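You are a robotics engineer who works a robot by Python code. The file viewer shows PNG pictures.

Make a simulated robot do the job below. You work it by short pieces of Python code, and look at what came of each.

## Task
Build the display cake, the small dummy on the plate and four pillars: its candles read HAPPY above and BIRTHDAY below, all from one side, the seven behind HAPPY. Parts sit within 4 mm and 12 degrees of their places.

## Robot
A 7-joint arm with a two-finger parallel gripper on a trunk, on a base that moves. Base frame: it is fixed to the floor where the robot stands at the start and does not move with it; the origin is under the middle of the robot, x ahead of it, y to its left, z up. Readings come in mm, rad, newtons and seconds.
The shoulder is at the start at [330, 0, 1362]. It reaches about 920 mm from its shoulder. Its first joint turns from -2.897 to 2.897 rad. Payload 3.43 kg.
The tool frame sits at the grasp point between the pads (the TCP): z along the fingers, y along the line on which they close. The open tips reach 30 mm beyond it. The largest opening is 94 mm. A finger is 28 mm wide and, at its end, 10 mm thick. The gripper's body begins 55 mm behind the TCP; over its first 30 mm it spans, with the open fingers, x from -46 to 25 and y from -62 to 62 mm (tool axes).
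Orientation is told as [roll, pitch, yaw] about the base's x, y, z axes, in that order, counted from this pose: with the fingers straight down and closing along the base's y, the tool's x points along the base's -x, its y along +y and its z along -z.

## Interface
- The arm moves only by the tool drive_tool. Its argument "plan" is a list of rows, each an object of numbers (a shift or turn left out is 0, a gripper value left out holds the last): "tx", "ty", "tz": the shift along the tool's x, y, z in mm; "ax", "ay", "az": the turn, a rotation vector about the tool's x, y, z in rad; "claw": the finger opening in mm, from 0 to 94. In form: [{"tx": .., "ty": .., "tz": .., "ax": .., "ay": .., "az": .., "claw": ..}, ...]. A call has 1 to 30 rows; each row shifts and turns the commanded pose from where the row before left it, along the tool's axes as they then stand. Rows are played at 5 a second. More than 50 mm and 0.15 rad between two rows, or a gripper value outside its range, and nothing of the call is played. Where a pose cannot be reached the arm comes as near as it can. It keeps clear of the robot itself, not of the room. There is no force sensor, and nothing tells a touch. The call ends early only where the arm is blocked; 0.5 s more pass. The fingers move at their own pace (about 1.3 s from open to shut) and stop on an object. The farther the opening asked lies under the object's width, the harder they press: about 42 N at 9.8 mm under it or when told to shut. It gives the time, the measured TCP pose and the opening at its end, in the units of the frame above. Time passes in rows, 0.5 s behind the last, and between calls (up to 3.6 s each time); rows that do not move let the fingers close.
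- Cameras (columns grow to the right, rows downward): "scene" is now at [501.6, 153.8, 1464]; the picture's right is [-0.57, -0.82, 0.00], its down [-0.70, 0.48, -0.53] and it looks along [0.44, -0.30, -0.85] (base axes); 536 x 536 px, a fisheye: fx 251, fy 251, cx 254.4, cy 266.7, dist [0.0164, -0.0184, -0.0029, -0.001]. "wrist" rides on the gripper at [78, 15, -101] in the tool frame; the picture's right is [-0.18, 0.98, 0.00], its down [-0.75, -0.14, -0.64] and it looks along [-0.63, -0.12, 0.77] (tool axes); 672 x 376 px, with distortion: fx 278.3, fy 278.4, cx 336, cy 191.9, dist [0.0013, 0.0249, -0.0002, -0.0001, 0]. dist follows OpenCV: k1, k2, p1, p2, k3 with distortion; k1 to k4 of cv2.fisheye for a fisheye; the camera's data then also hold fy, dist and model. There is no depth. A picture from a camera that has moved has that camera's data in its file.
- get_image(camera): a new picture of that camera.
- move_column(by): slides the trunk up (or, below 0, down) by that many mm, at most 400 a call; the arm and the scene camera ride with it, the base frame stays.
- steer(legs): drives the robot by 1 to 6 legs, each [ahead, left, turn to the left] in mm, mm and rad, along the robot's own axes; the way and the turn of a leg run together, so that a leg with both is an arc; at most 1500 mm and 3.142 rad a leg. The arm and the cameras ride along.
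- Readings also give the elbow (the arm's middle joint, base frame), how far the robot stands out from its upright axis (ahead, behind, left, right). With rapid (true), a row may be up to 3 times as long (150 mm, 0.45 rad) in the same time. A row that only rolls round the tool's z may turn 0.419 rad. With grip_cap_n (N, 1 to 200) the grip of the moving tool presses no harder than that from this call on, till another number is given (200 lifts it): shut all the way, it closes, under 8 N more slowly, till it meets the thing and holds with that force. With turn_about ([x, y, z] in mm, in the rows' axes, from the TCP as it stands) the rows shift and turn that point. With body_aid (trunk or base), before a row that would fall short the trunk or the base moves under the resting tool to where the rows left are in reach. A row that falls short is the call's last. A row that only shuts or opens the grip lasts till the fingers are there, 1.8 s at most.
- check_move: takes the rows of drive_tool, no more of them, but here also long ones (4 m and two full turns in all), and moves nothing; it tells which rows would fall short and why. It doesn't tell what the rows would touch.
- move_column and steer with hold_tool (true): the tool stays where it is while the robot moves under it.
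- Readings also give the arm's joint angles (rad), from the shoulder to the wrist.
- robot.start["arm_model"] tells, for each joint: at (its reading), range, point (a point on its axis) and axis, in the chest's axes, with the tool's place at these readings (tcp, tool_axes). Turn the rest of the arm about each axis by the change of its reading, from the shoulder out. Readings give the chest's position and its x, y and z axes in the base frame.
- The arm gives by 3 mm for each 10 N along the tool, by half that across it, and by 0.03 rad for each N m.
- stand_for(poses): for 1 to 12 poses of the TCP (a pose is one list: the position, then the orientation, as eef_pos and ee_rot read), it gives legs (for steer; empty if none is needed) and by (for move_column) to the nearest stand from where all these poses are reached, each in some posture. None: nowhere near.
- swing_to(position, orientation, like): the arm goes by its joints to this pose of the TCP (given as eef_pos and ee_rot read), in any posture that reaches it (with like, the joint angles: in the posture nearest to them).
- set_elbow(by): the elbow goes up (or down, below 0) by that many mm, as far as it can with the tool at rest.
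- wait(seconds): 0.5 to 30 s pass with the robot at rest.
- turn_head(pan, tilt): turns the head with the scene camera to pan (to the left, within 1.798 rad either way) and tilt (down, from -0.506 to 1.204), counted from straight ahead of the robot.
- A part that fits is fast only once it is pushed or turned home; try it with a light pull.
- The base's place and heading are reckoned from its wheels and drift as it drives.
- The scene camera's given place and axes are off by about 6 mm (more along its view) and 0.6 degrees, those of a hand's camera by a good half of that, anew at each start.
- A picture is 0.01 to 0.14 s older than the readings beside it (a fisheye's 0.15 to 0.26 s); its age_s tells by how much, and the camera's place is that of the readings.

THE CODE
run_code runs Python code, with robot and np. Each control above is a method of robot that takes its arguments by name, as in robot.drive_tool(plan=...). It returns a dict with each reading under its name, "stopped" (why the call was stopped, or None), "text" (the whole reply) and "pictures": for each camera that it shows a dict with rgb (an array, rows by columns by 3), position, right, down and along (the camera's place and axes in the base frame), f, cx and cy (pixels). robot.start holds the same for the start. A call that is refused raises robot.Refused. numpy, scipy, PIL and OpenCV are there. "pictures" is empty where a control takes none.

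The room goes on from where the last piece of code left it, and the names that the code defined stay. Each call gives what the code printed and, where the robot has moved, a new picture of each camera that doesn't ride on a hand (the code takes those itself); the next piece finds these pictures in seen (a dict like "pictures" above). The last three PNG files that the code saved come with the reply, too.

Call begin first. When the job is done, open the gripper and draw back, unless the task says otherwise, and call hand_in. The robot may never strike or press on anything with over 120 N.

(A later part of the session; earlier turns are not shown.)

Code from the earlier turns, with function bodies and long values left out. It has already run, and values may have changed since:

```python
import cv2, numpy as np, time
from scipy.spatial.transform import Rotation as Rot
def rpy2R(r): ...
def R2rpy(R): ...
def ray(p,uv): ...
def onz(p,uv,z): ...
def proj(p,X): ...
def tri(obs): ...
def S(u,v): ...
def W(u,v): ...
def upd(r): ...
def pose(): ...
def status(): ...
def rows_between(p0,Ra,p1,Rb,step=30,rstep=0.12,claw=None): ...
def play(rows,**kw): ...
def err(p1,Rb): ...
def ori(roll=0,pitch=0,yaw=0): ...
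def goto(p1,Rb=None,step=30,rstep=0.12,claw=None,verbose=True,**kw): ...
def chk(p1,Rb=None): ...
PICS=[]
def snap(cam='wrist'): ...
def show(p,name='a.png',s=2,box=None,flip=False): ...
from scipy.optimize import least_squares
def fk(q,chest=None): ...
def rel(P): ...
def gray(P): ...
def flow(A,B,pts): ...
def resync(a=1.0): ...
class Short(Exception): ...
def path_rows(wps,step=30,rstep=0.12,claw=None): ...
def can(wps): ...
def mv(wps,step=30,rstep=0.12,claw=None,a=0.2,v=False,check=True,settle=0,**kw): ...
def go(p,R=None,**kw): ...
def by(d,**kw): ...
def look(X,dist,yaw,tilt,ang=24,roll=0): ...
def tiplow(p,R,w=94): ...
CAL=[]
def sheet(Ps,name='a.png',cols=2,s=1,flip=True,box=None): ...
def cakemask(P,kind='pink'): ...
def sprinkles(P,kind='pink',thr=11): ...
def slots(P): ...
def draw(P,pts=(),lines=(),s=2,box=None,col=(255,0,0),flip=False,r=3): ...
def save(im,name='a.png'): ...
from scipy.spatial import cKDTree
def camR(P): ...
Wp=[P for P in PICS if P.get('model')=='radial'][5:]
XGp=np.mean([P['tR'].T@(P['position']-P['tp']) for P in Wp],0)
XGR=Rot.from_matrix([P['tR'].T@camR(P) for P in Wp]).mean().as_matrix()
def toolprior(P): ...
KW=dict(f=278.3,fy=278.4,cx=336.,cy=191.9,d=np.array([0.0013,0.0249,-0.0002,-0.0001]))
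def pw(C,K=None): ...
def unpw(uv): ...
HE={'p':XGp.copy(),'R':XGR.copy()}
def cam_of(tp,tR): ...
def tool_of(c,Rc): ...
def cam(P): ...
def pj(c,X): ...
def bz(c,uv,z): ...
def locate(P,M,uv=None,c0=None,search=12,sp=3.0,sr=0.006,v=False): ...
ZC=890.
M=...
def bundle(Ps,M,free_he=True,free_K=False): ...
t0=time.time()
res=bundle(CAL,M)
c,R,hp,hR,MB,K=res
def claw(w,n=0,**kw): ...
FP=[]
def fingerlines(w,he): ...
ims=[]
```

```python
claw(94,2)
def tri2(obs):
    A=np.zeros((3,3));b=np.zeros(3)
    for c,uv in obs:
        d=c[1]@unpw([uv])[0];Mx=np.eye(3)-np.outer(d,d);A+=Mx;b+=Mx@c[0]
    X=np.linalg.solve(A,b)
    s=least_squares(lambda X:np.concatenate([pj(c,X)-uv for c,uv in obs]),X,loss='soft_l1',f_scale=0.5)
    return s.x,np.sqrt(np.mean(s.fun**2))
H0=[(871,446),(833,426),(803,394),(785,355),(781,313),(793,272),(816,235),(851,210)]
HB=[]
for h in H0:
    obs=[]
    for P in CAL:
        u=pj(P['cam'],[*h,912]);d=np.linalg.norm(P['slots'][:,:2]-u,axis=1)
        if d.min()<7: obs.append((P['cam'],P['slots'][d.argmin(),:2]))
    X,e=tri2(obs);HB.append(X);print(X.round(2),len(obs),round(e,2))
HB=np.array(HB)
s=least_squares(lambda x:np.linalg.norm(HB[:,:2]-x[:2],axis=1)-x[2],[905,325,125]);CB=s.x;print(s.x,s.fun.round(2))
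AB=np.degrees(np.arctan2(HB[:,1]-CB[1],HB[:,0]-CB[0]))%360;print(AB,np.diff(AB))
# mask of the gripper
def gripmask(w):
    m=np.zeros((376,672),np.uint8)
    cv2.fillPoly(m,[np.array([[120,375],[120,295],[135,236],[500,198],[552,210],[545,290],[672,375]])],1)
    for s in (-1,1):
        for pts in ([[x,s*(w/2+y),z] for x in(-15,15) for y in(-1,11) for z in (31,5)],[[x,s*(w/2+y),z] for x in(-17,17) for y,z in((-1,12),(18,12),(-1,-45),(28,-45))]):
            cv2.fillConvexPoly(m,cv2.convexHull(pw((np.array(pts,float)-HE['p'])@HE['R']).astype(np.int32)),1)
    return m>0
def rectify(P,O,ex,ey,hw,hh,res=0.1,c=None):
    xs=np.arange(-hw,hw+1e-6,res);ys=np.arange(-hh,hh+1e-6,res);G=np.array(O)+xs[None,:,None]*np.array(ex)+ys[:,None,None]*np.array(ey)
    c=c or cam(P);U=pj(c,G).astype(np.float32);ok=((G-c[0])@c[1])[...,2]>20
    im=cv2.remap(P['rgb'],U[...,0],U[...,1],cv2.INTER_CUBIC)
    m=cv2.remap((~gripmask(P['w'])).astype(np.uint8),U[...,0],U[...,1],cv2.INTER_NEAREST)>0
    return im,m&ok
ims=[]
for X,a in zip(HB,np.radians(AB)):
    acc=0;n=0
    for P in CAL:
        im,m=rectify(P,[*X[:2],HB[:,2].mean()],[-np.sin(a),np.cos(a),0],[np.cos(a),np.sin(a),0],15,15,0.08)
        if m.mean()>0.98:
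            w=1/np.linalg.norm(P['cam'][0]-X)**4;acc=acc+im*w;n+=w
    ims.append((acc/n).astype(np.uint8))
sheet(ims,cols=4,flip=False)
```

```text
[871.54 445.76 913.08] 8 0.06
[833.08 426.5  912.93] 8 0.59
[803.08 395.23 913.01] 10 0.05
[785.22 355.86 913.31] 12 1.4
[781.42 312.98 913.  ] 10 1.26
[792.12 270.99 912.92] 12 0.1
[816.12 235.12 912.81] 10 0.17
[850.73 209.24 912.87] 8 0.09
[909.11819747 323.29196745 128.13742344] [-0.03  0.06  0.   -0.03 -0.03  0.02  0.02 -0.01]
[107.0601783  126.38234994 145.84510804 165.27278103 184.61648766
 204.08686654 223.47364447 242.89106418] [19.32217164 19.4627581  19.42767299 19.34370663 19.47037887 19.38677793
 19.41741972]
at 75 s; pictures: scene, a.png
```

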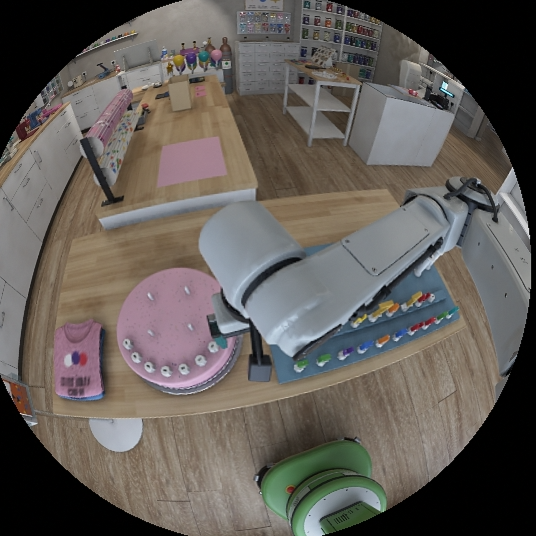

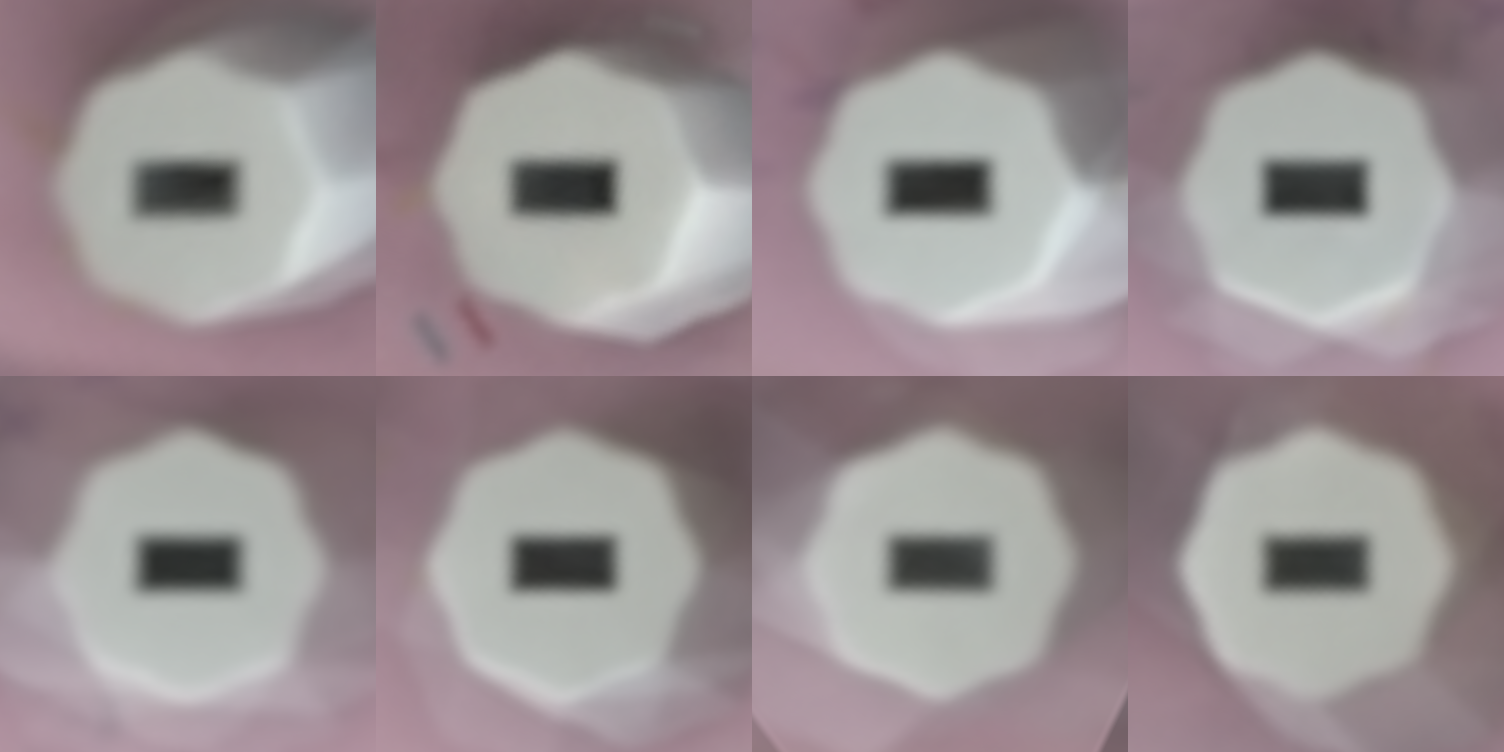

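```python
def mosaic(Ps,O,hw,hh,res,ex=(0,-1,0),ey=(-1,0,0)):
    ims=[];ms=[]
    for P in Ps:
        im,m=rectify(P,O,ex,ey,hw,hh,res);ims.append(np.where(m[...,None],im,np.nan).astype(np.float32))
    import warnings
    with warnings.catch_warnings():
        warnings.simplefilter('ignore');return np.nan_to_num(np.nanmedian(ims,0)).astype(np.uint8)
a=mosaic(CAL,[CB[0],CB[1],896.2],160,160,0.4);b=mosaic(CAL,[CB[0],CB[1],920],160,160,0.4)
save(np.hstack([a,b]))
```

```text
at 75 s; pictures: a.png
```

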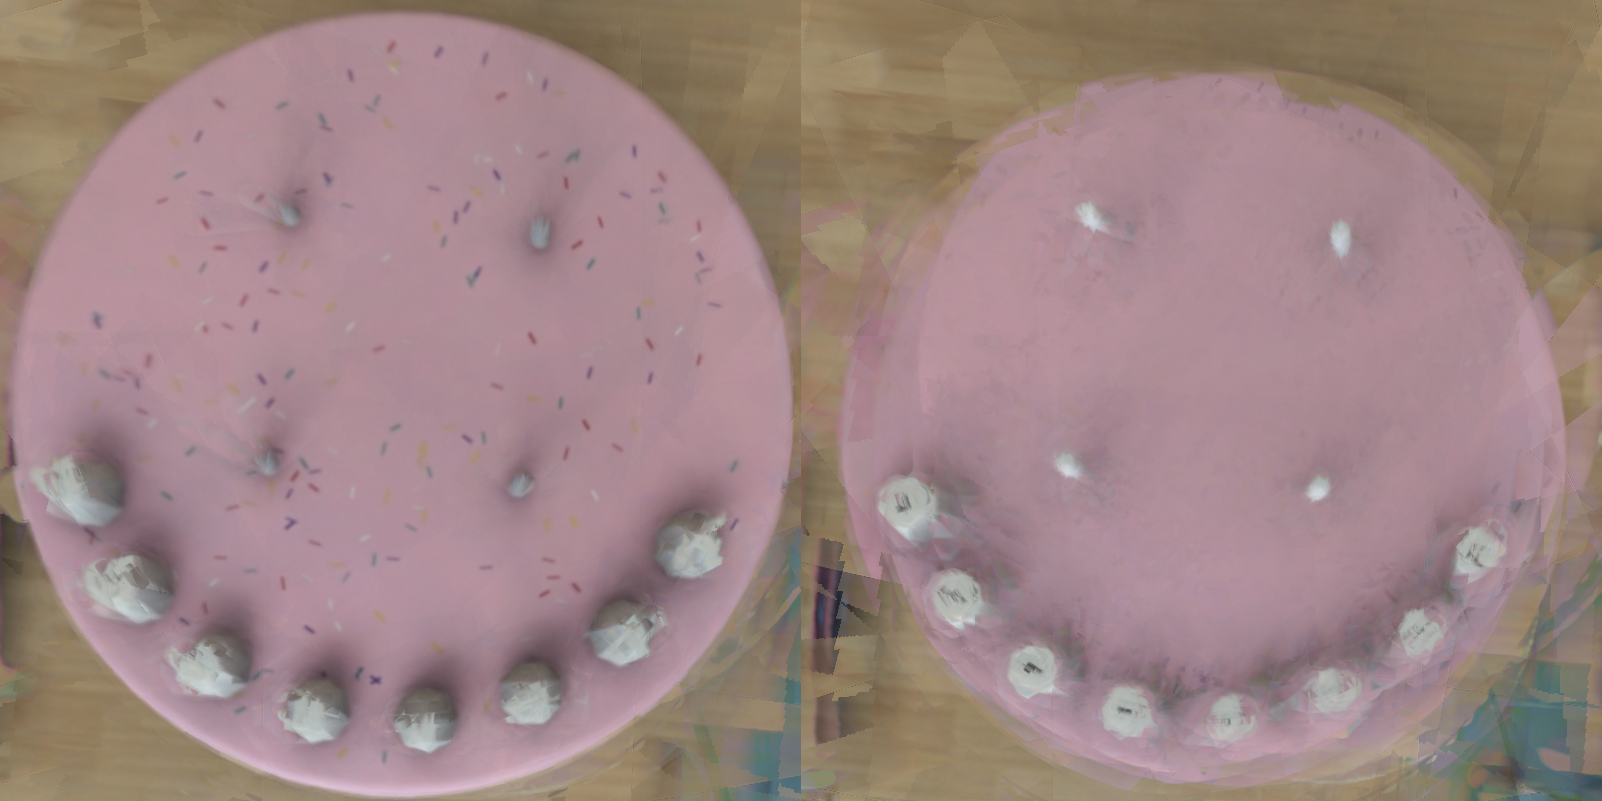

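```python
def circ(X,r,n=24):
    a=np.linspace(0,2*np.pi,n+1);return np.array(X,float)+r*np.stack([np.cos(a),np.sin(a),0*a],1)
def sdist_hull(U,G):
    from scipy.spatial import ConvexHull
    eq=ConvexHull(U).equations;return (G@eq[:,:2].T+eq[:,2]).max(-1)
from scipy.special import erf
PG0=[(CB[0]+(400-v)*0.4,CB[1]+(400-u)*0.4) for u,v in [(290,215),(540,237),(268,464),(519,487)]]
PEG=[]
for g in PG0:
    data=[]
    for P in CAL:
        c=P['cam'];U=pj(c,np.vstack([circ([*g,903],4),circ([*g,922],4)]))
        if U.min()<3 or U[:,0].max()>668 or U[:,1].max()>372: continue
        x0,y0=np.floor(U.min(0)-5).astype(int);x1,y1=np.ceil(U.max(0)+5).astype(int);x0=max(x0,0);y0=max(y0,0)
        if gripmask(P['w'])[y0:y1,x0:x1].any(): continue
        im=P['rgb'][y0:y1,x0:x1].astype(float);pk=(im[...,0]-im[...,1])/im.sum(2);yy,xx=np.mgrid[y0:y0+im.shape[0],x0:x0+im.shape[1]]
        data.append((c,np.stack([xx,yy],-1).reshape(-1,2),pk.ravel()))
    def f(x):
        o=[]
        for c,G,pk in data:
            m=0.5-0.5*erf(sdist_hull(pj(c,np.vstack([circ([x[0],x[1],896],x[2]),circ([x[0],x[1],x[3]],x[2])])),G)/1.3)
            A=np.c_[m,1-m];o.append((A@np.linalg.lstsq(A,pk,rcond=None)[0]-pk)*100)
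        return np.concatenate(o)
    s=least_squares(f,[*g,3.5,920],loss='soft_l1',diff_step=None,x_scale=1);PEG.append(s.x);print(s.x.round(2),len(data))
PEG=np.array(PEG);print(PEG[:,:2].mean(0),[np.linalg.norm(PEG[i,:2]-PEG[j,:2]).round(2) for i,j in((0,1),(2,3),(0,2),(1,3))])
P=CAL[9];L=[pj(P['cam'],circ([x[0],x[1],z],x[2])) for x in PEG for z in (896,x[3])]
save(draw(P,lines=L,s=5,box=(30,10,330,190)))
```

```text
[982.71 367.11   3.86 925.76] 6
[973.96 267.43   3.83 925.69] 10
[882.93 375.85   3.85 925.93] 11
[874.32 276.1    3.9  925.66] 17
[928.47911234 321.62113426] [np.float64(100.06), np.float64(100.13), np.float64(100.16), np.float64(100.02)]
at 75 s; pictures: a.png
```

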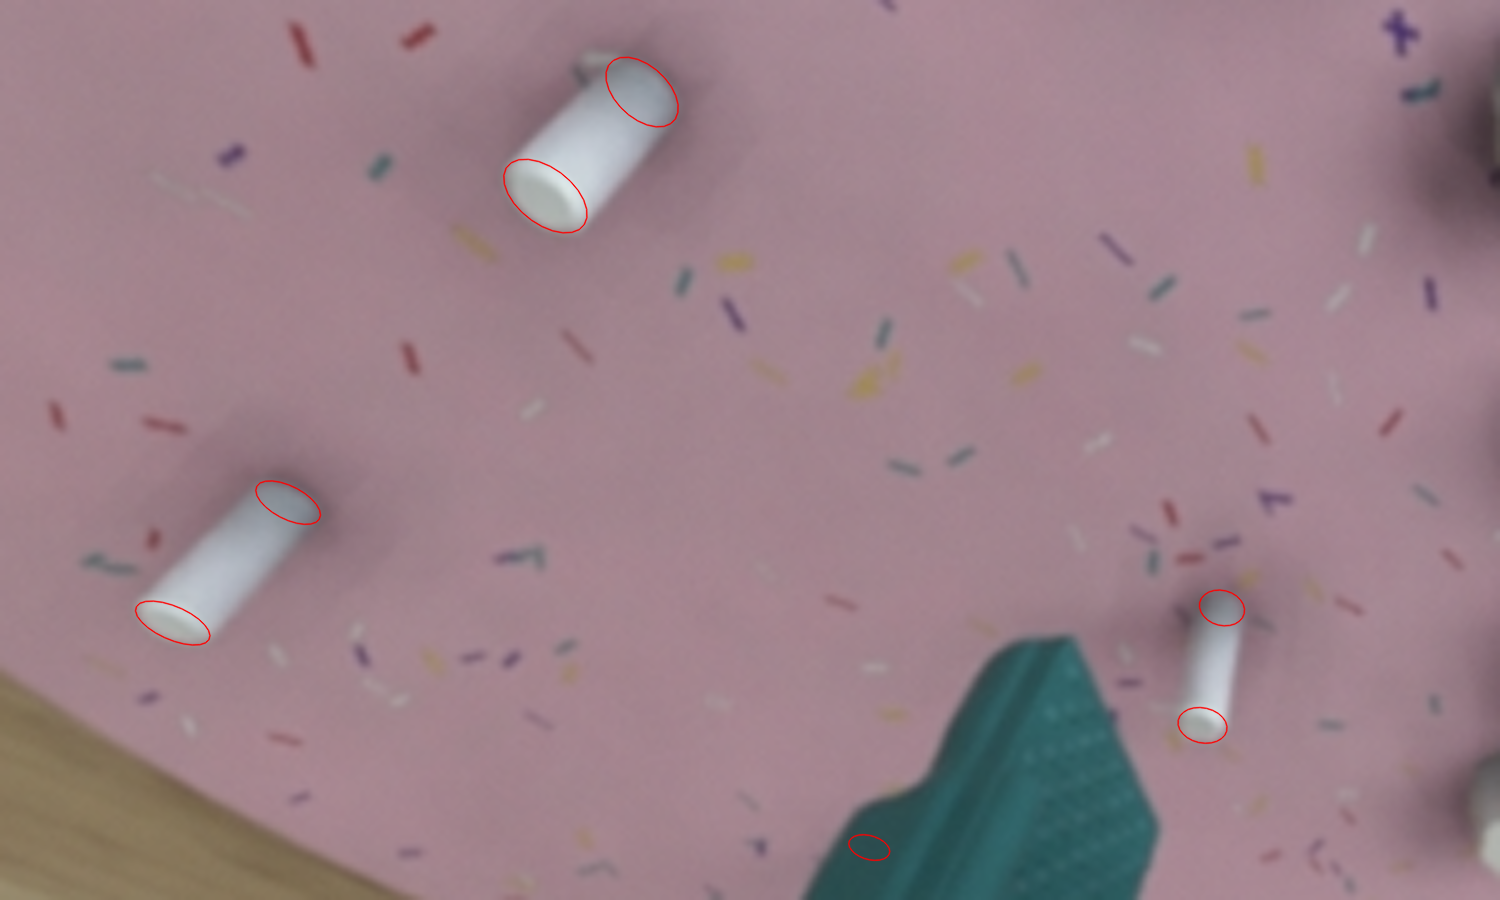

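```python
SV=[]
def survey(L,minz=950,store=SV):
    out=[]
    for yaw,tilt,dist,X in L:
        p,R=look(X,dist,yaw,tilt);ok,t=can([(p,R)]);print(yaw,tilt,p.round(),round(tiplow(p,R)),t[:150])
        if ok and tiplow(p,R)>minz:
            r=go(p,R,settle=2);print('   elbow',r['elbow']);P=snap();store.append(P);out.append(P)
    return out
o=survey([(0,0,300,(940,-40,820)),(0,30,330,(950,-40,820)),(-20,15,300,(930,-270,880)),(20,15,300,(930,-270,880))])
sheet(o,s=1.4)
```

```text
0 0 [897. -29. 993.] 963 every row is in reach
   elbow [676.4, -286.5, 1272.0]
0 30 [802. -26. 966.] 933 every row is in reach
-20 15 [ 853. -230. 1036.] 1004 every row is in reach
   elbow [497.5, -353.5, 1300.4]
20 15 [ 845. -289. 1036.] 1004 every row is in reach
   elbow [472.4, -360.9, 1351.2]
at 81 s; pictures: scene, a.png
```

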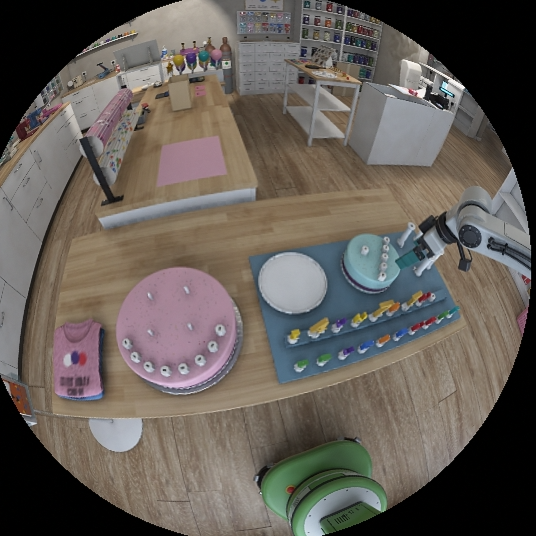

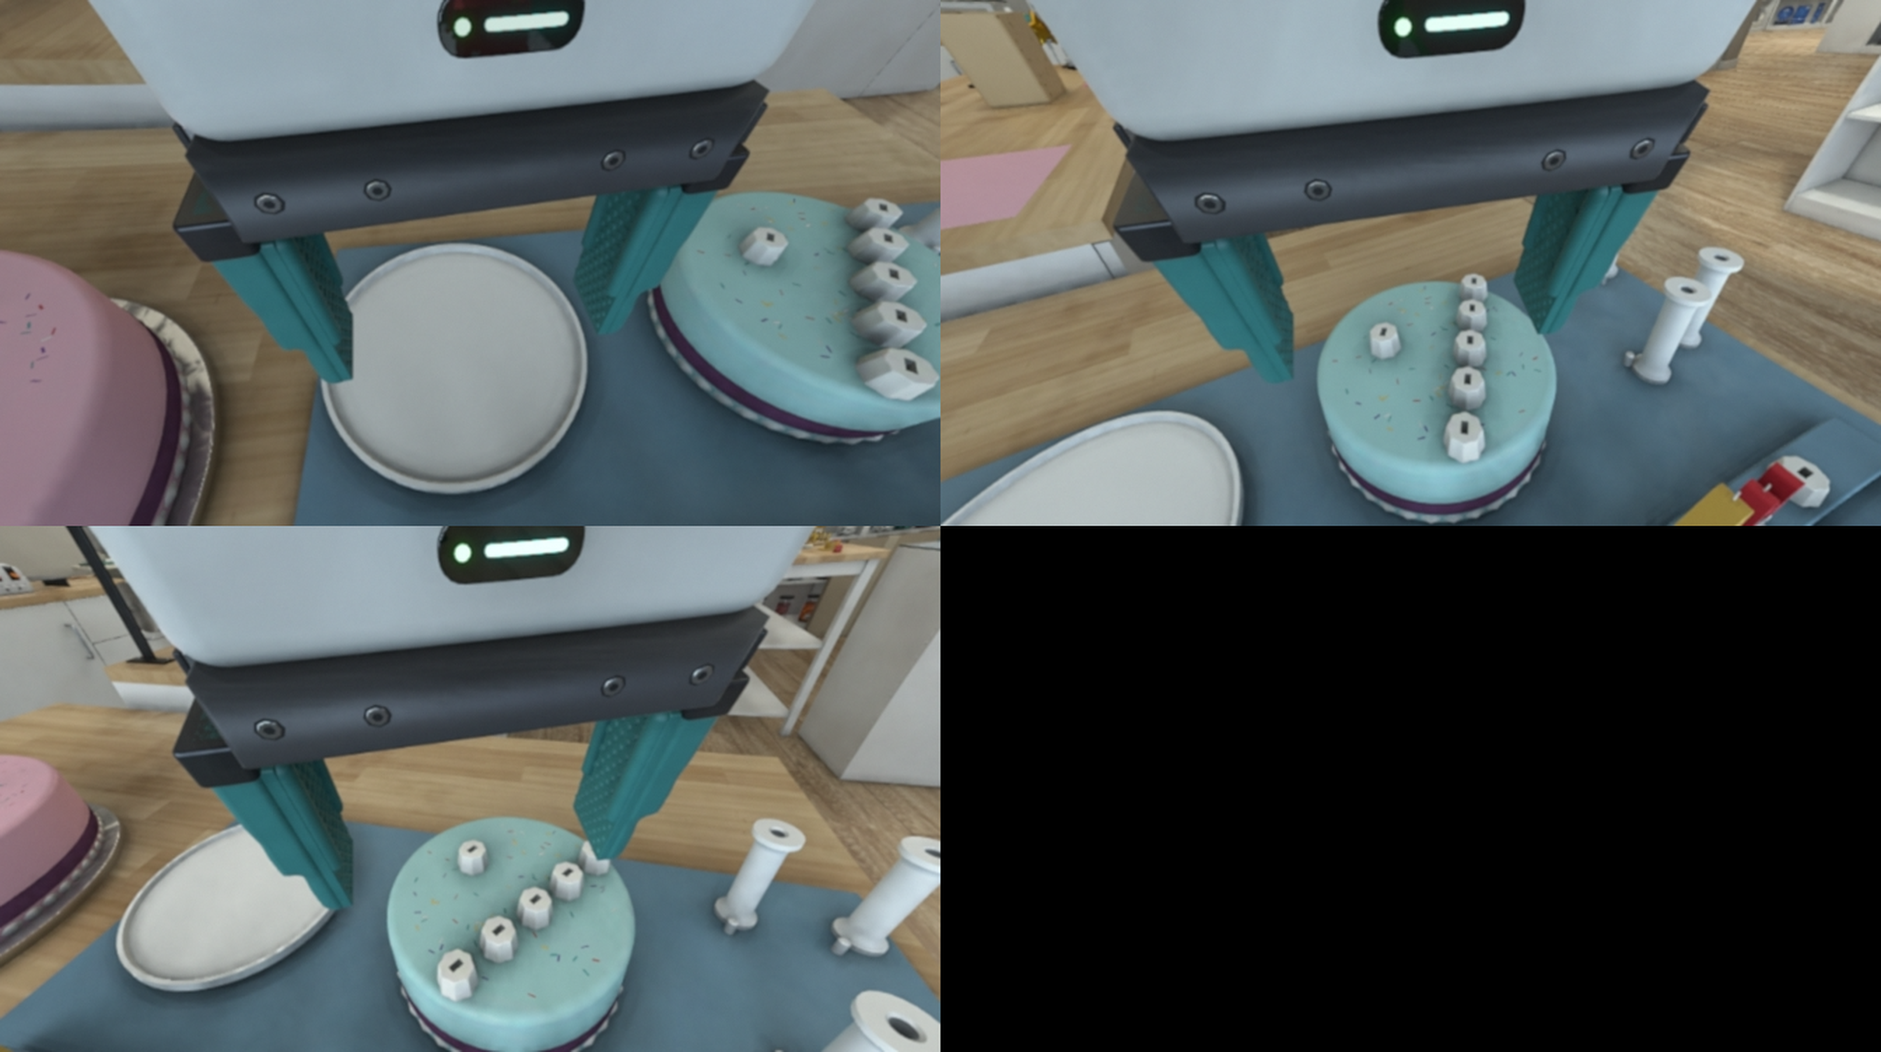

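```python
go([800,-250,1060],ori(0,0,30))
RK=[]
o=survey([(90,0,290,(690,-450,850)),(90,0,290,(700,-330,850)),(90,0,290,(715,-210,850)),(90,0,290,(725,-90,850)),(90,0,290,(735,20,850)),(20,25,270,(740,10,850)),(0,25,270,(735,-110,850)),(0,25,270,(725,-230,850)),(0,25,270,(715,-350,850)),(0,25,270,(700,-470,850))],minz=945,store=RK)
sheet(o,cols=3,s=0.9);status()
```

```text
90 0 [ 680. -489. 1014.] 984 every row is in reach
   elbow [408.9, -351.6, 1386.1]
90 0 [ 690. -369. 1014.] 984 every row is in reach
   elbow [393.2, -349.8, 1402.6]
90 0 [ 705. -249. 1014.] 984 every row is in reach
   elbow [419.3, -356.4, 1380.5]
90 0 [ 715. -129. 1014.] 984 would fall short: row 3 (row 3: joint 3, 4 at its end (1 is at the shoulder); short by 29.0 mm and 0.017 rad; another posture of the arm reaches the l
90 0 [ 725.  -19. 1014.] 984 would fall short: row 3, 4, 5 (row 3: joint 3, 4 at its end (1 is at the shoulder); short by 44.0 mm and 0.017 rad; another posture of the arm reaches
20 25 [653. -13. 970.] 936 would fall short: row 4, 5, 6, 7, 8, 9 (row 4: joint 3, 4 at its end (1 is at the shoulder); short by 24.0 mm and 0.122 rad; the last pose is in reach
0 25 [ 645. -102.  970.] 936 would fall short: row 6, 7, 8, 9, 10, 11 (row 6: joint 3, 4 at its end (1 is at the shoulder); short by 11.0 mm and 0.105 rad; another posture of the 
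0 25 [ 635. -222.  970.] 936 every row is in reach
0 25 [ 625. -342.  970.] 936 every row is in reach
0 25 [ 610. -462.  970.] 936 every row is in reach
t 88.4 pos [704.8, -248.2, 1014.1] rot [-0.002, 0.003, 1.57] w 93.5 q [1.794, 1.682, -2.169, 2.428, 1.166, -1.103, -0.869] elbow [419.3, -356.4, 1380.5] chest [471.3, 11.5, 1358.6] base [143.1, 9.7, 0.005]
at 88 s; pictures: scene, a.png
```

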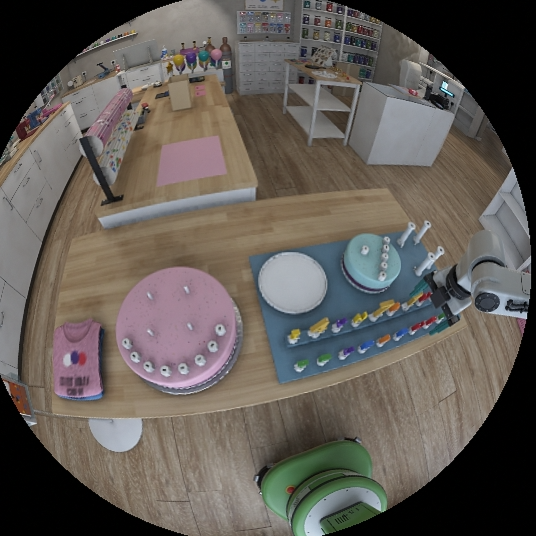

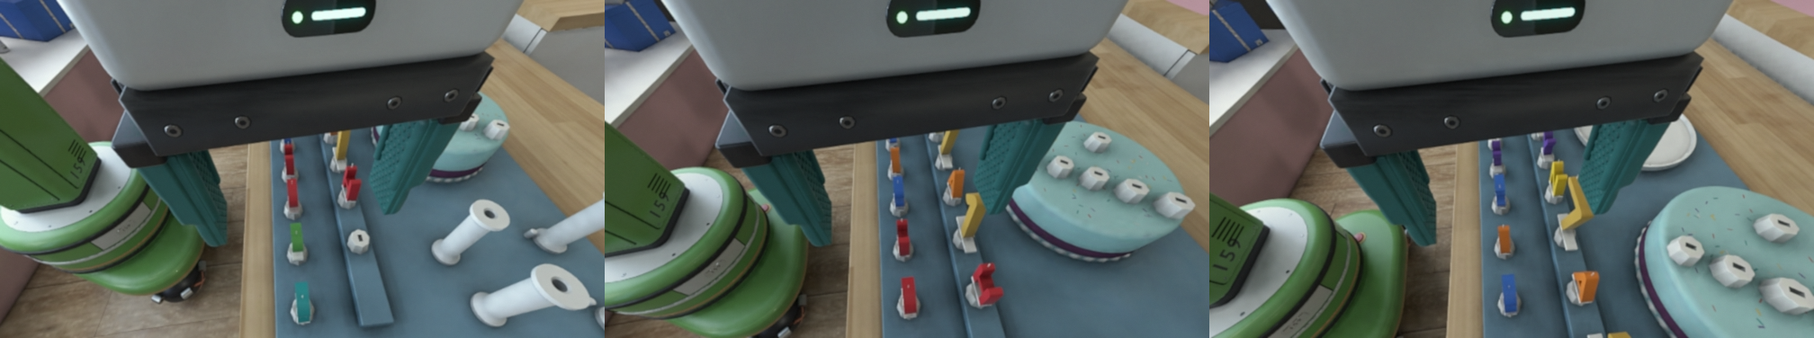

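```python
def steer(legs,**kw):
    r=upd(robot.steer(legs=legs,**kw));r=upd(robot.wait(seconds=0.6));resync();print('base',r['robot x, y, heading'],'tcp',r['eef_pos'],'chest',r['chest position']);return r
def column(b,**kw):
    r=upd(robot.move_column(by=b,**kw));r=upd(robot.wait(seconds=0.6));resync();print('tcp',r['eef_pos'],'chest',r['chest position'],'elbow',r['elbow']);return r
steer([[-70,0,0]])
RK=[]
go([700,-300,1020],ori(0,0,90))
o=survey([(90,0,290,(690,-450,850)),(90,0,290,(700,-330,850)),(90,0,290,(715,-210,850)),(90,0,280,(735,-90,850)),(90,0,280,(745,20,850)),(20,15,280,(760,10,850)),(0,20,285,(750,-110,850)),(0,25,285,(725,-230,850)),(0,25,285,(715,-350,850)),(0,25,285,(700,-470,850))],minz=945,store=RK)
sheet(o,cols=3,s=0.9);status()
```

```text
base [74.6, 7.5, 0.007] tcp [635.8, -247.5, 1014.0] chest [402.3, 12.5, 1358.7]
90 0 [ 680. -489. 1014.] 984 every row is in reach
   elbow [396.1, -360.3, 1366.4]
90 0 [ 690. -369. 1014.] 984 every row is in reach
   elbow [388.5, -359.6, 1382.6]
90 0 [ 705. -249. 1014.] 984 every row is in reach
   elbow [415.1, -359.2, 1369.8]
90 0 [ 726. -125. 1005.] 975 every row is in reach
   elbow [489.9, -349.2, 1321.9]
90 0 [ 736.  -15. 1005.] 975 every row is in reach
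   elbow [568.8, -307.1, 1279.9]
20 15 [688.  -6. 991.] 958 every row is in reach
   elbow [355.5, -135.5, 1037.9]
0 20 [ 661. -100.  988.] 955 would fall short: row 2 (row 2: joint 3, 4 at its end (1 is at the shoulder); short by 32.0 mm and 0.122 rad; another posture of the arm reaches the l
0 25 [ 624. -220.  979.] 946 would fall short: row 2 (row 2: joint 3, 4 at its end (1 is at the shoulder); short by 44.0 mm and 0.087 rad; another posture of the arm reaches the l
0 25 [ 614. -340.  979.] 946 every row is in reach
   elbow [229.7, -185.4, 1109.7]
0 25 [ 599. -460.  979.] 946 every row is in reach
   elbow [250.3, -241.6, 1145.5]
t 107.5 pos [599.3, -460.1, 979.1] rot [0.008, -0.434, 0.0] w 93.5 q [2.244, 0.916, -1.58, 1.873, 1.121, -1.353, -0.426] elbow [250.3, -241.6, 1145.5] chest [402.3, 12.3, 1367.7] base [74.2, 10.0, 0.005]
at 107 s; pictures: scene, a.png
```

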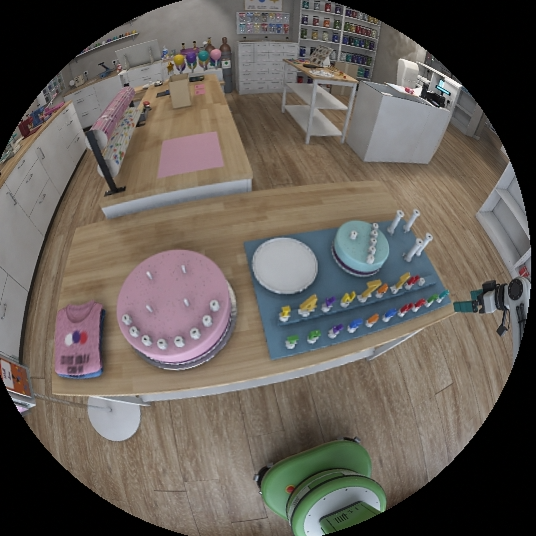

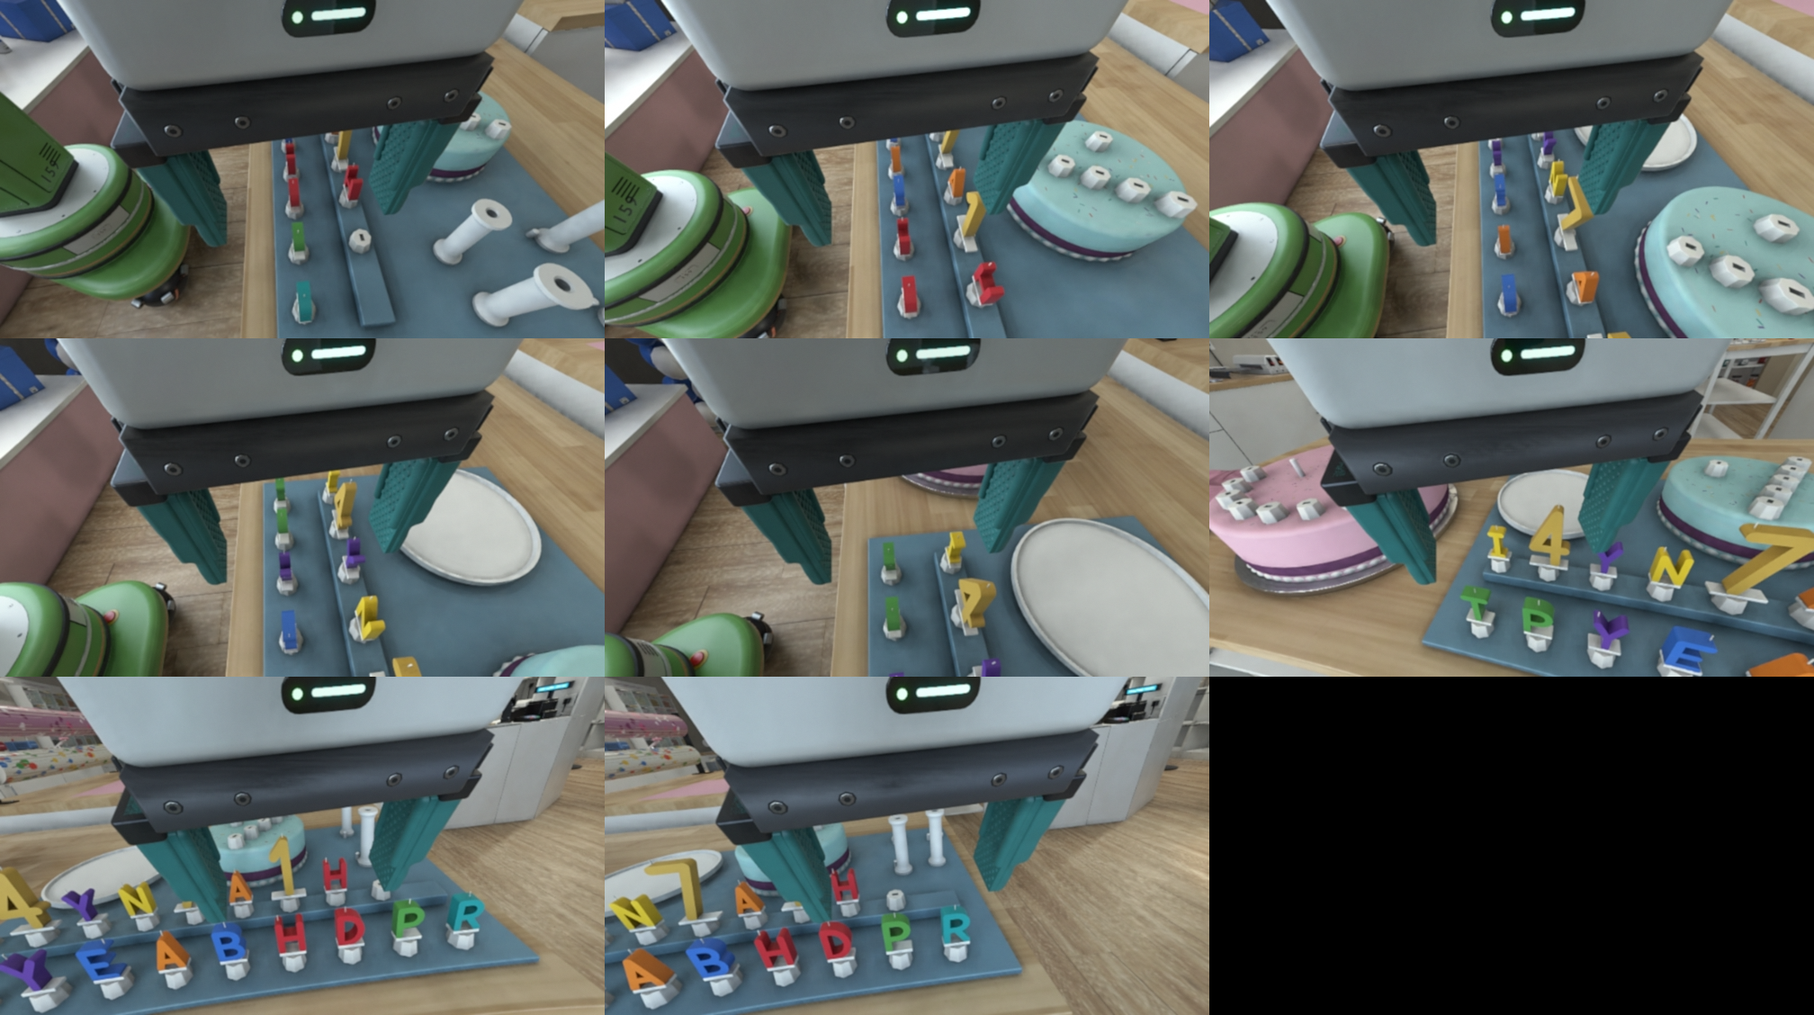

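```python
for i,P in enumerate(RK): print(i,cam(P)[0].round(1))
save(np.hstack([draw(RK[i],s=4,box=(230,0,400,230)) for i in (0,1,2)]),'a.png')
save(draw(RK[6],s=3,box=(60,0,672,200)),'b.png')
```

```text
0 [ 663.2 -566.5 1120. ]
1 [ 673.6 -446.8 1120.9]
2 [ 687.5 -326.1 1121.7]
3 [ 708.1 -203.1 1112.1]
4 [ 717.8  -93.6 1112.9]
5 [ 584.1  -27.9 1075.6]
6 [ 495.7 -322.9 1042.9]
7 [ 482.4 -445.2 1044.7]
at 107 s; pictures: b.png
```

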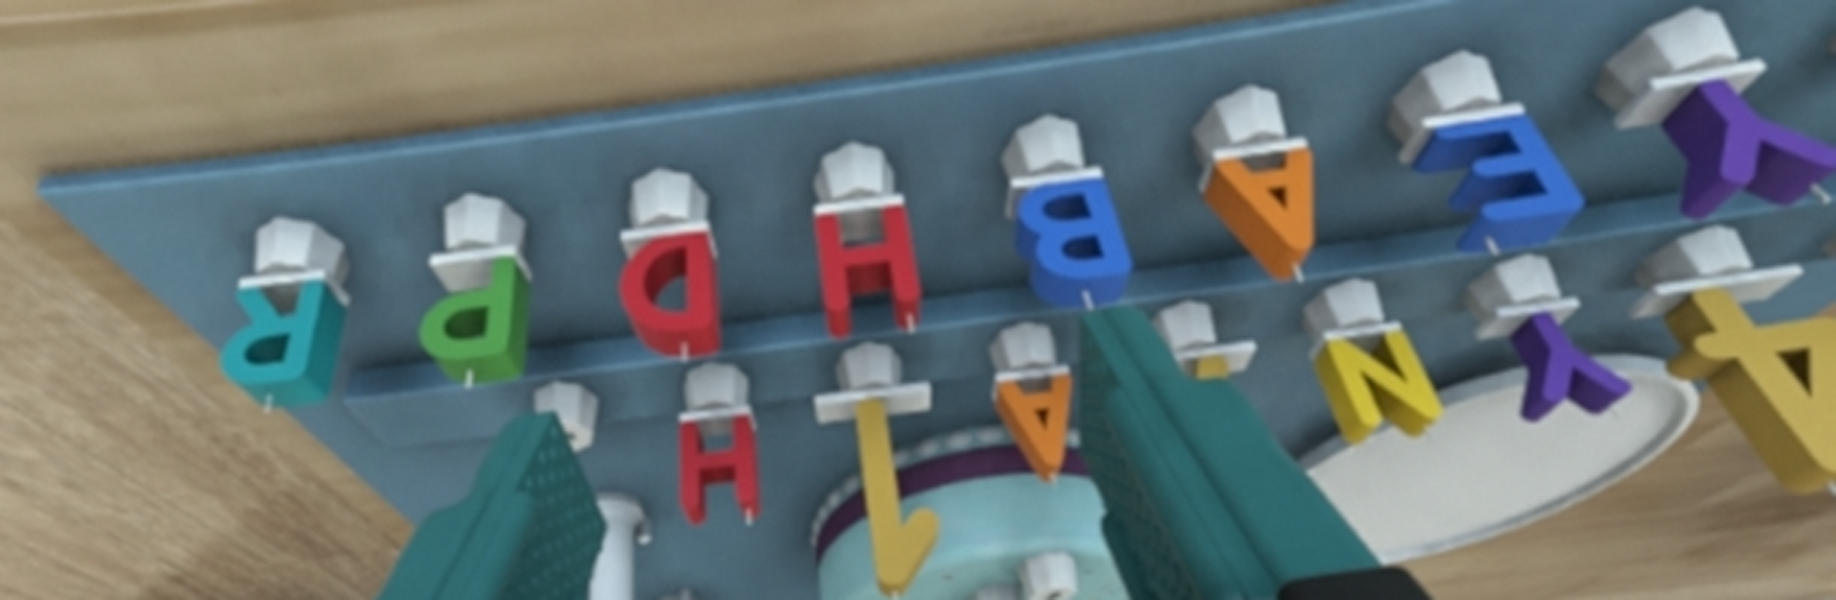

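View /workdir/runs/start0/a.png

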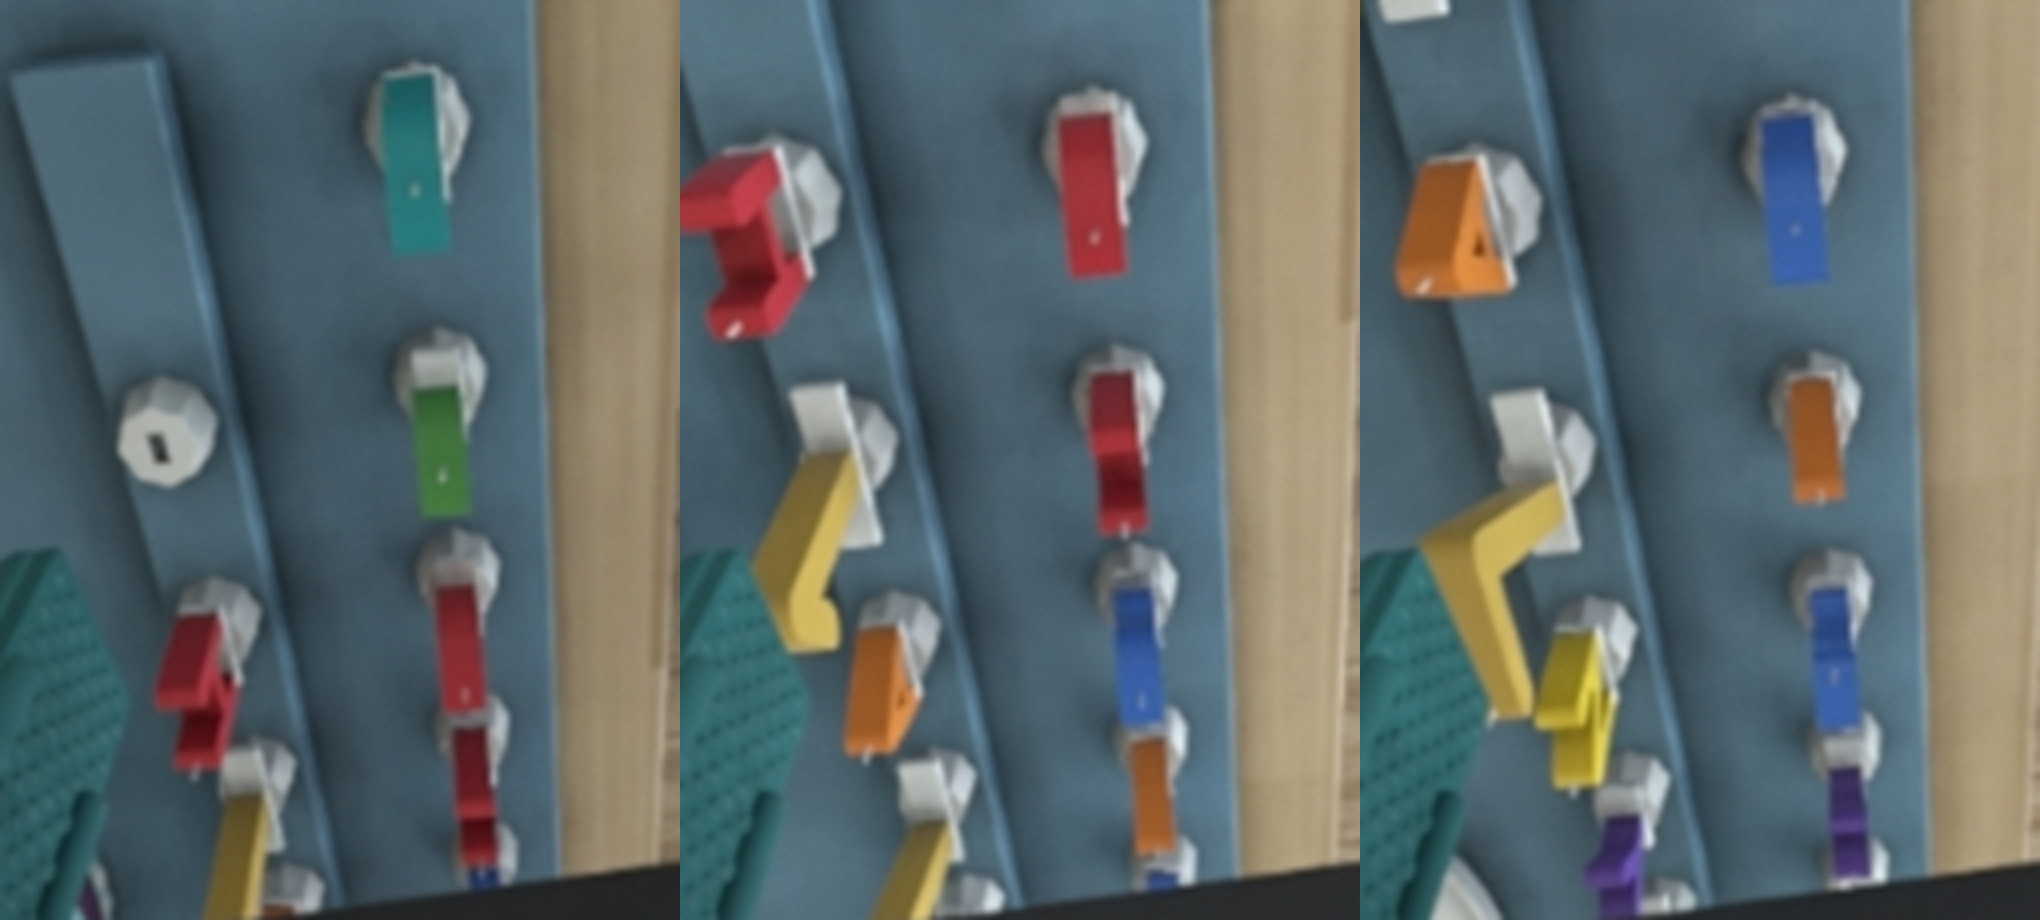

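```python
def U_(u,v,s,x0=0,y0=0,off=0): return np.array([(u-off+.5)/s-.5+x0,(v+.5)/s-.5+y0])
T0=lambda u,v:(cam(RK[0]),U_(u,v,4,230));T1=lambda u,v:(cam(RK[1]),U_(u,v,4,230,0,680));T2=lambda u,v:(cam(RK[2]),U_(u,v,4,230,0,1360));T6=lambda u,v:(cam(RK[6]),U_(u,v,3,60))
WK={}
for n,o in dict(R=[T0(415,190),T6(268,403)],P=[T0(442,476),T6(469,379)],D=[T0(464,694),T1(1094,237),T6(684,351)],H=[T1(1124,529),T6(910,323)],B=[T1(1142,699),T2(1795,230),T6(1088,299)],A=[T2(1820,498),T6(1298,274)],E=[T2(1835,676),T6(1493,245)],Hb=[T0(195,775),T1(733,330),T6(749,516)],Ab=[T1(867,757),T2(1423,287),T6(1052,479)],slot=[T0(159,449),T6(573,433)]).items():
    X,e=tri2(o);WK[n]=X;print(n,X.round(1),round(e,2))
F=np.array([WK[k][:2] for k in 'RPDHBAE']);print(np.polyfit(F[:,1],F[:,0],1),np.tan(np.radians(5.02)))
aR=np.radians(-5.02);EX=np.array([np.cos(aR),np.sin(aR),0]);EY=np.array([-np.sin(aR),np.cos(aR),0]);EZ=np.array([0,0,1.])
for k in WK: print(k,round(WK[k]@EX,1),round(WK[k]@EY,1))
```

```text
R [ 674.8 -511.4  869.8] 0.14
P [ 680.3 -449.4  870.2] 0.06
D [ 686.9 -383.7  869.1] 0.41
H [ 693.3 -315.5  869.1] 0.03
B [ 696.8 -263.2  869.6] 0.46
A [ 701.4 -203.   871.2] 0.33
E [ 706.3 -148.9  870.5] 0.54
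Hb [ 762.4 -384.   885.8] 0.62
Ab [ 772.2 -270.9  885.4] 0.48
slot [ 756.6 -454.3  835.9] 0.69
[8.62519837e-02 7.19434526e+02] 0.08784041197571864
R 717.0 -450.4
P 717.0 -388.1
D 717.8 -322.1
H 718.2 -253.7
B 717.1 -201.2
A 716.5 -140.9
E 716.6 -86.5
Hb 793.1 -315.8
Ab 792.9 -202.3
slot 793.4 -386.4
at 107 s; pictures: none, as the robot has not moved
```

```python
def gridim(im,x0,y0,dx,dy,step=10):
    im=im.copy();h,w=im.shape[:2]
    for k in range(int(np.ceil(min(x0,x0+dx*w)/step)),int(max(x0,x0+dx*w)/step)+1):
        u=int(round((k*step-x0)/dx));cv2.line(im,(u,0),(u,8),(255,255,0),1);cv2.line(im,(u,h-8),(u,h),(255,255,0),1)
        if k%2==0: cv2.putText(im,str(k*step),(u-14,20),0,0.4,(255,255,0),1)
    for k in range(int(np.ceil(min(y0,y0+dy*h)/step)),int(max(y0,y0+dy*h)/step)+1):
        v=int(round((k*step-y0)/dy));cv2.line(im,(0,v),(8,v),(255,255,0),1);cv2.putText(im,str(k*step),(10,v+4),0,0.4,(255,255,0),1)
    return im
ims=[]
for P,a,b,z in ((RK[6],711.1,-300,850),(RK[6],787,-300,880),(RK[5],711.1,-20,850),(RK[5],787,-20,880)):
    hh=40 if a<750 else 55
    im,m=rectify(P,a*EX+b*EY+z*EZ,-EY,-EZ,190,hh,0.2);ims.append(gridim(im,b+190,z+hh,-0.2,-0.2))
save(np.vstack(ims))
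```

```text
at 107 s; pictures: a.png
```

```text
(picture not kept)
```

```python
def tj(X): return pw((np.array(X,float)-HE['p'])@HE['R'])
L=[tj([[25,-62,-55],[25,62,-55],[25,62,-85],[25,-62,-85],[25,-62,-55]]),tj([[14,-62,-55],[14,62,-55]])]
save(np.vstack([draw(FP[0],lines=L,s=2,box=(0,100,672,376)),draw(FP[3],lines=L,s=2,box=(0,100,672,376))]))
sc=seen['scene'];show(sc,'b.png',s=6,box=(420,250,536,360))
```

```text
at 107 s; pictures: a.png, b.png
```

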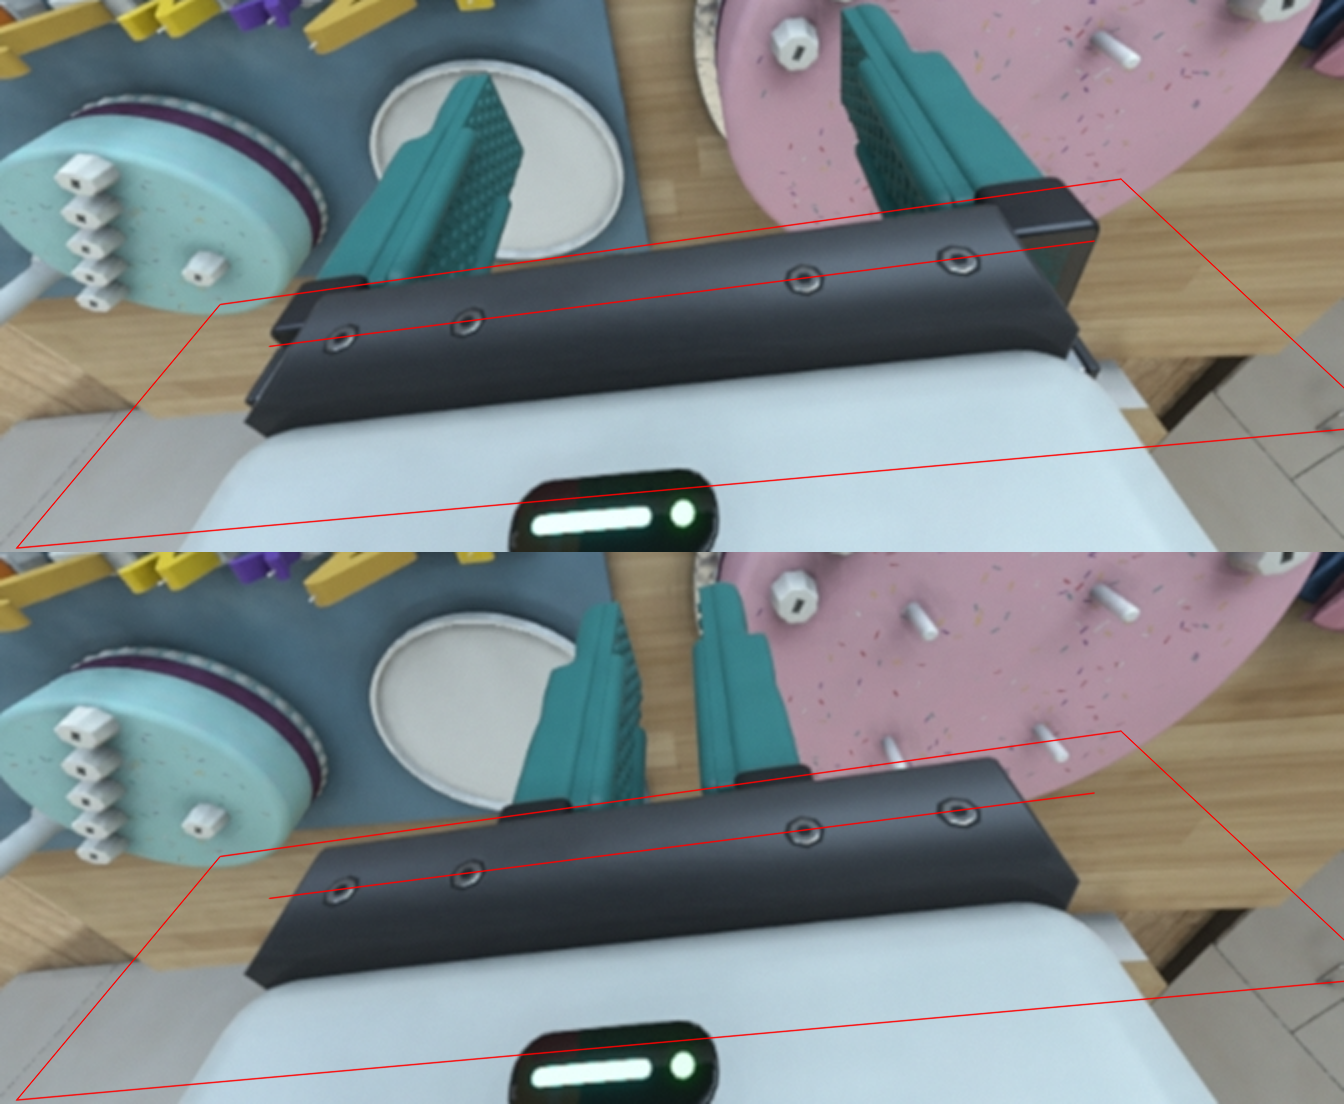

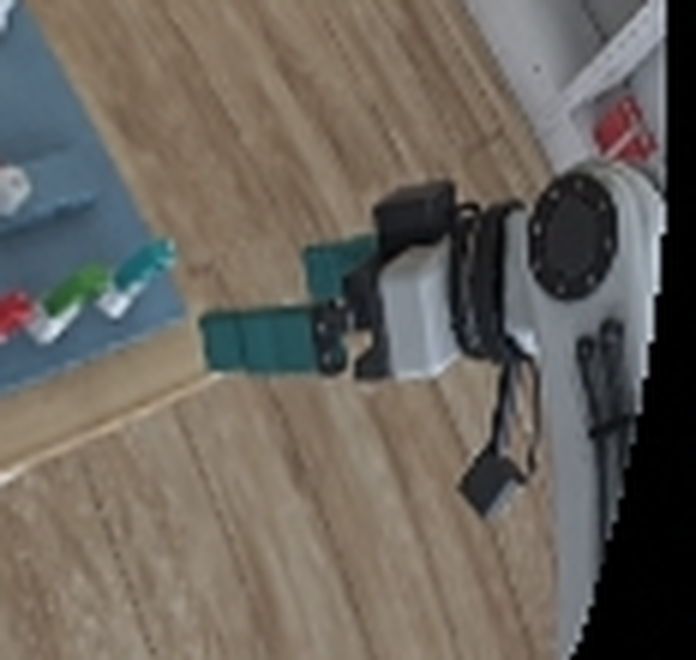

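```python
RACK={}
for i,n in enumerate(['T','P1','Y1','E','A1','B','H1','D','P2','R']): RACK[n]=717.1*EX+(105.6-61.85*i)*EY+823*EZ
for i,n in enumerate(['I','4','Y2','N','7','A2','1','H2','none']): RACK[n]=793.0*EX+(105.6-61.85*i)*EY+838*EZ
YR=85-0.02
def grasp_pose(O,yaw,tau,h):
    R=ori(0,-tau,yaw);return np.array(O)+h*EZ-R@np.array([0,0,30.]),R
def yawR(yaw): return Rot.from_euler('z',yaw,degrees=True).as_matrix()@np.diag([-1,-1,1.])  # x: toward the camera side, z up
def boxl(x0,x1,y0,y1,z0,z1):
    a=np.array([[x0,y0],[x1,y0],[x1,y1],[x0,y1],[x0,y0]],float)
    return [np.c_[a,[z0]*5],np.c_[a,[z1]*5]]+[np.array([[*q,z0],[*q,z1]]) for q in a[:4]]
def octl(z,r=11): 
    a=np.arange(9)*np.pi/4;return np.c_[r*np.cos(a),r*np.sin(a),[z]*9]
def candle_lines(hw=14,H=44,t=6.5): return boxl(-hw,hw,-t,t,0,4)+[boxl(-hw,hw,-t,t,4,H)[1]]
def holder_lines(): return [octl(0),boxl(-4.2,4.2,-2.2,2.2,0,0)[0]]
def place(L,O,R): return [l@R.T+O for l in L]
go([690,-380,1010],ori(0,-25,40),claw=40)
p,R=grasp_pose(RACK['B'],YR,30,75)
go(p+[0,0,50],R,v=True);go(p,R,v=True,settle=2);P=snap();status()
L=[pj(cam(P),l) for n in ('B','A1','H1','A2') for l in place(candle_lines(),RACK[n],yawR(YR))]
save(np.hstack([draw(P,lines=L,s=4,box=(230,0,450,230)),draw(P,s=4,box=(230,0,450,230))]))
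```

```text
mv [ 695.2 -280.6  974. ] err [ 0.28 -1.74 -0.38] [ 0.0044 -0.0004  0.0018] w 40.2 elbow [353.5, -299.8, 1172.5]
mv [ 695.2 -280.6  924. ] err [-1.02  0.06 -0.18] [ 0.0044 -0.0004 -0.0012] w 40.2 elbow [354.8, -293.7, 1152.8]
t 112.0 pos [694.2, -280.5, 923.8] rot [0.0, -0.528, 1.482] w 40.2 q [1.852, 0.983, -1.71, 1.796, 1.494, -1.541, -1.499] elbow [354.8, -293.7, 1152.8] chest [402.9, 12.9, 1362.8] base [74.2, 9.9, 0.005]
at 112 s; pictures: scene, a.png
```

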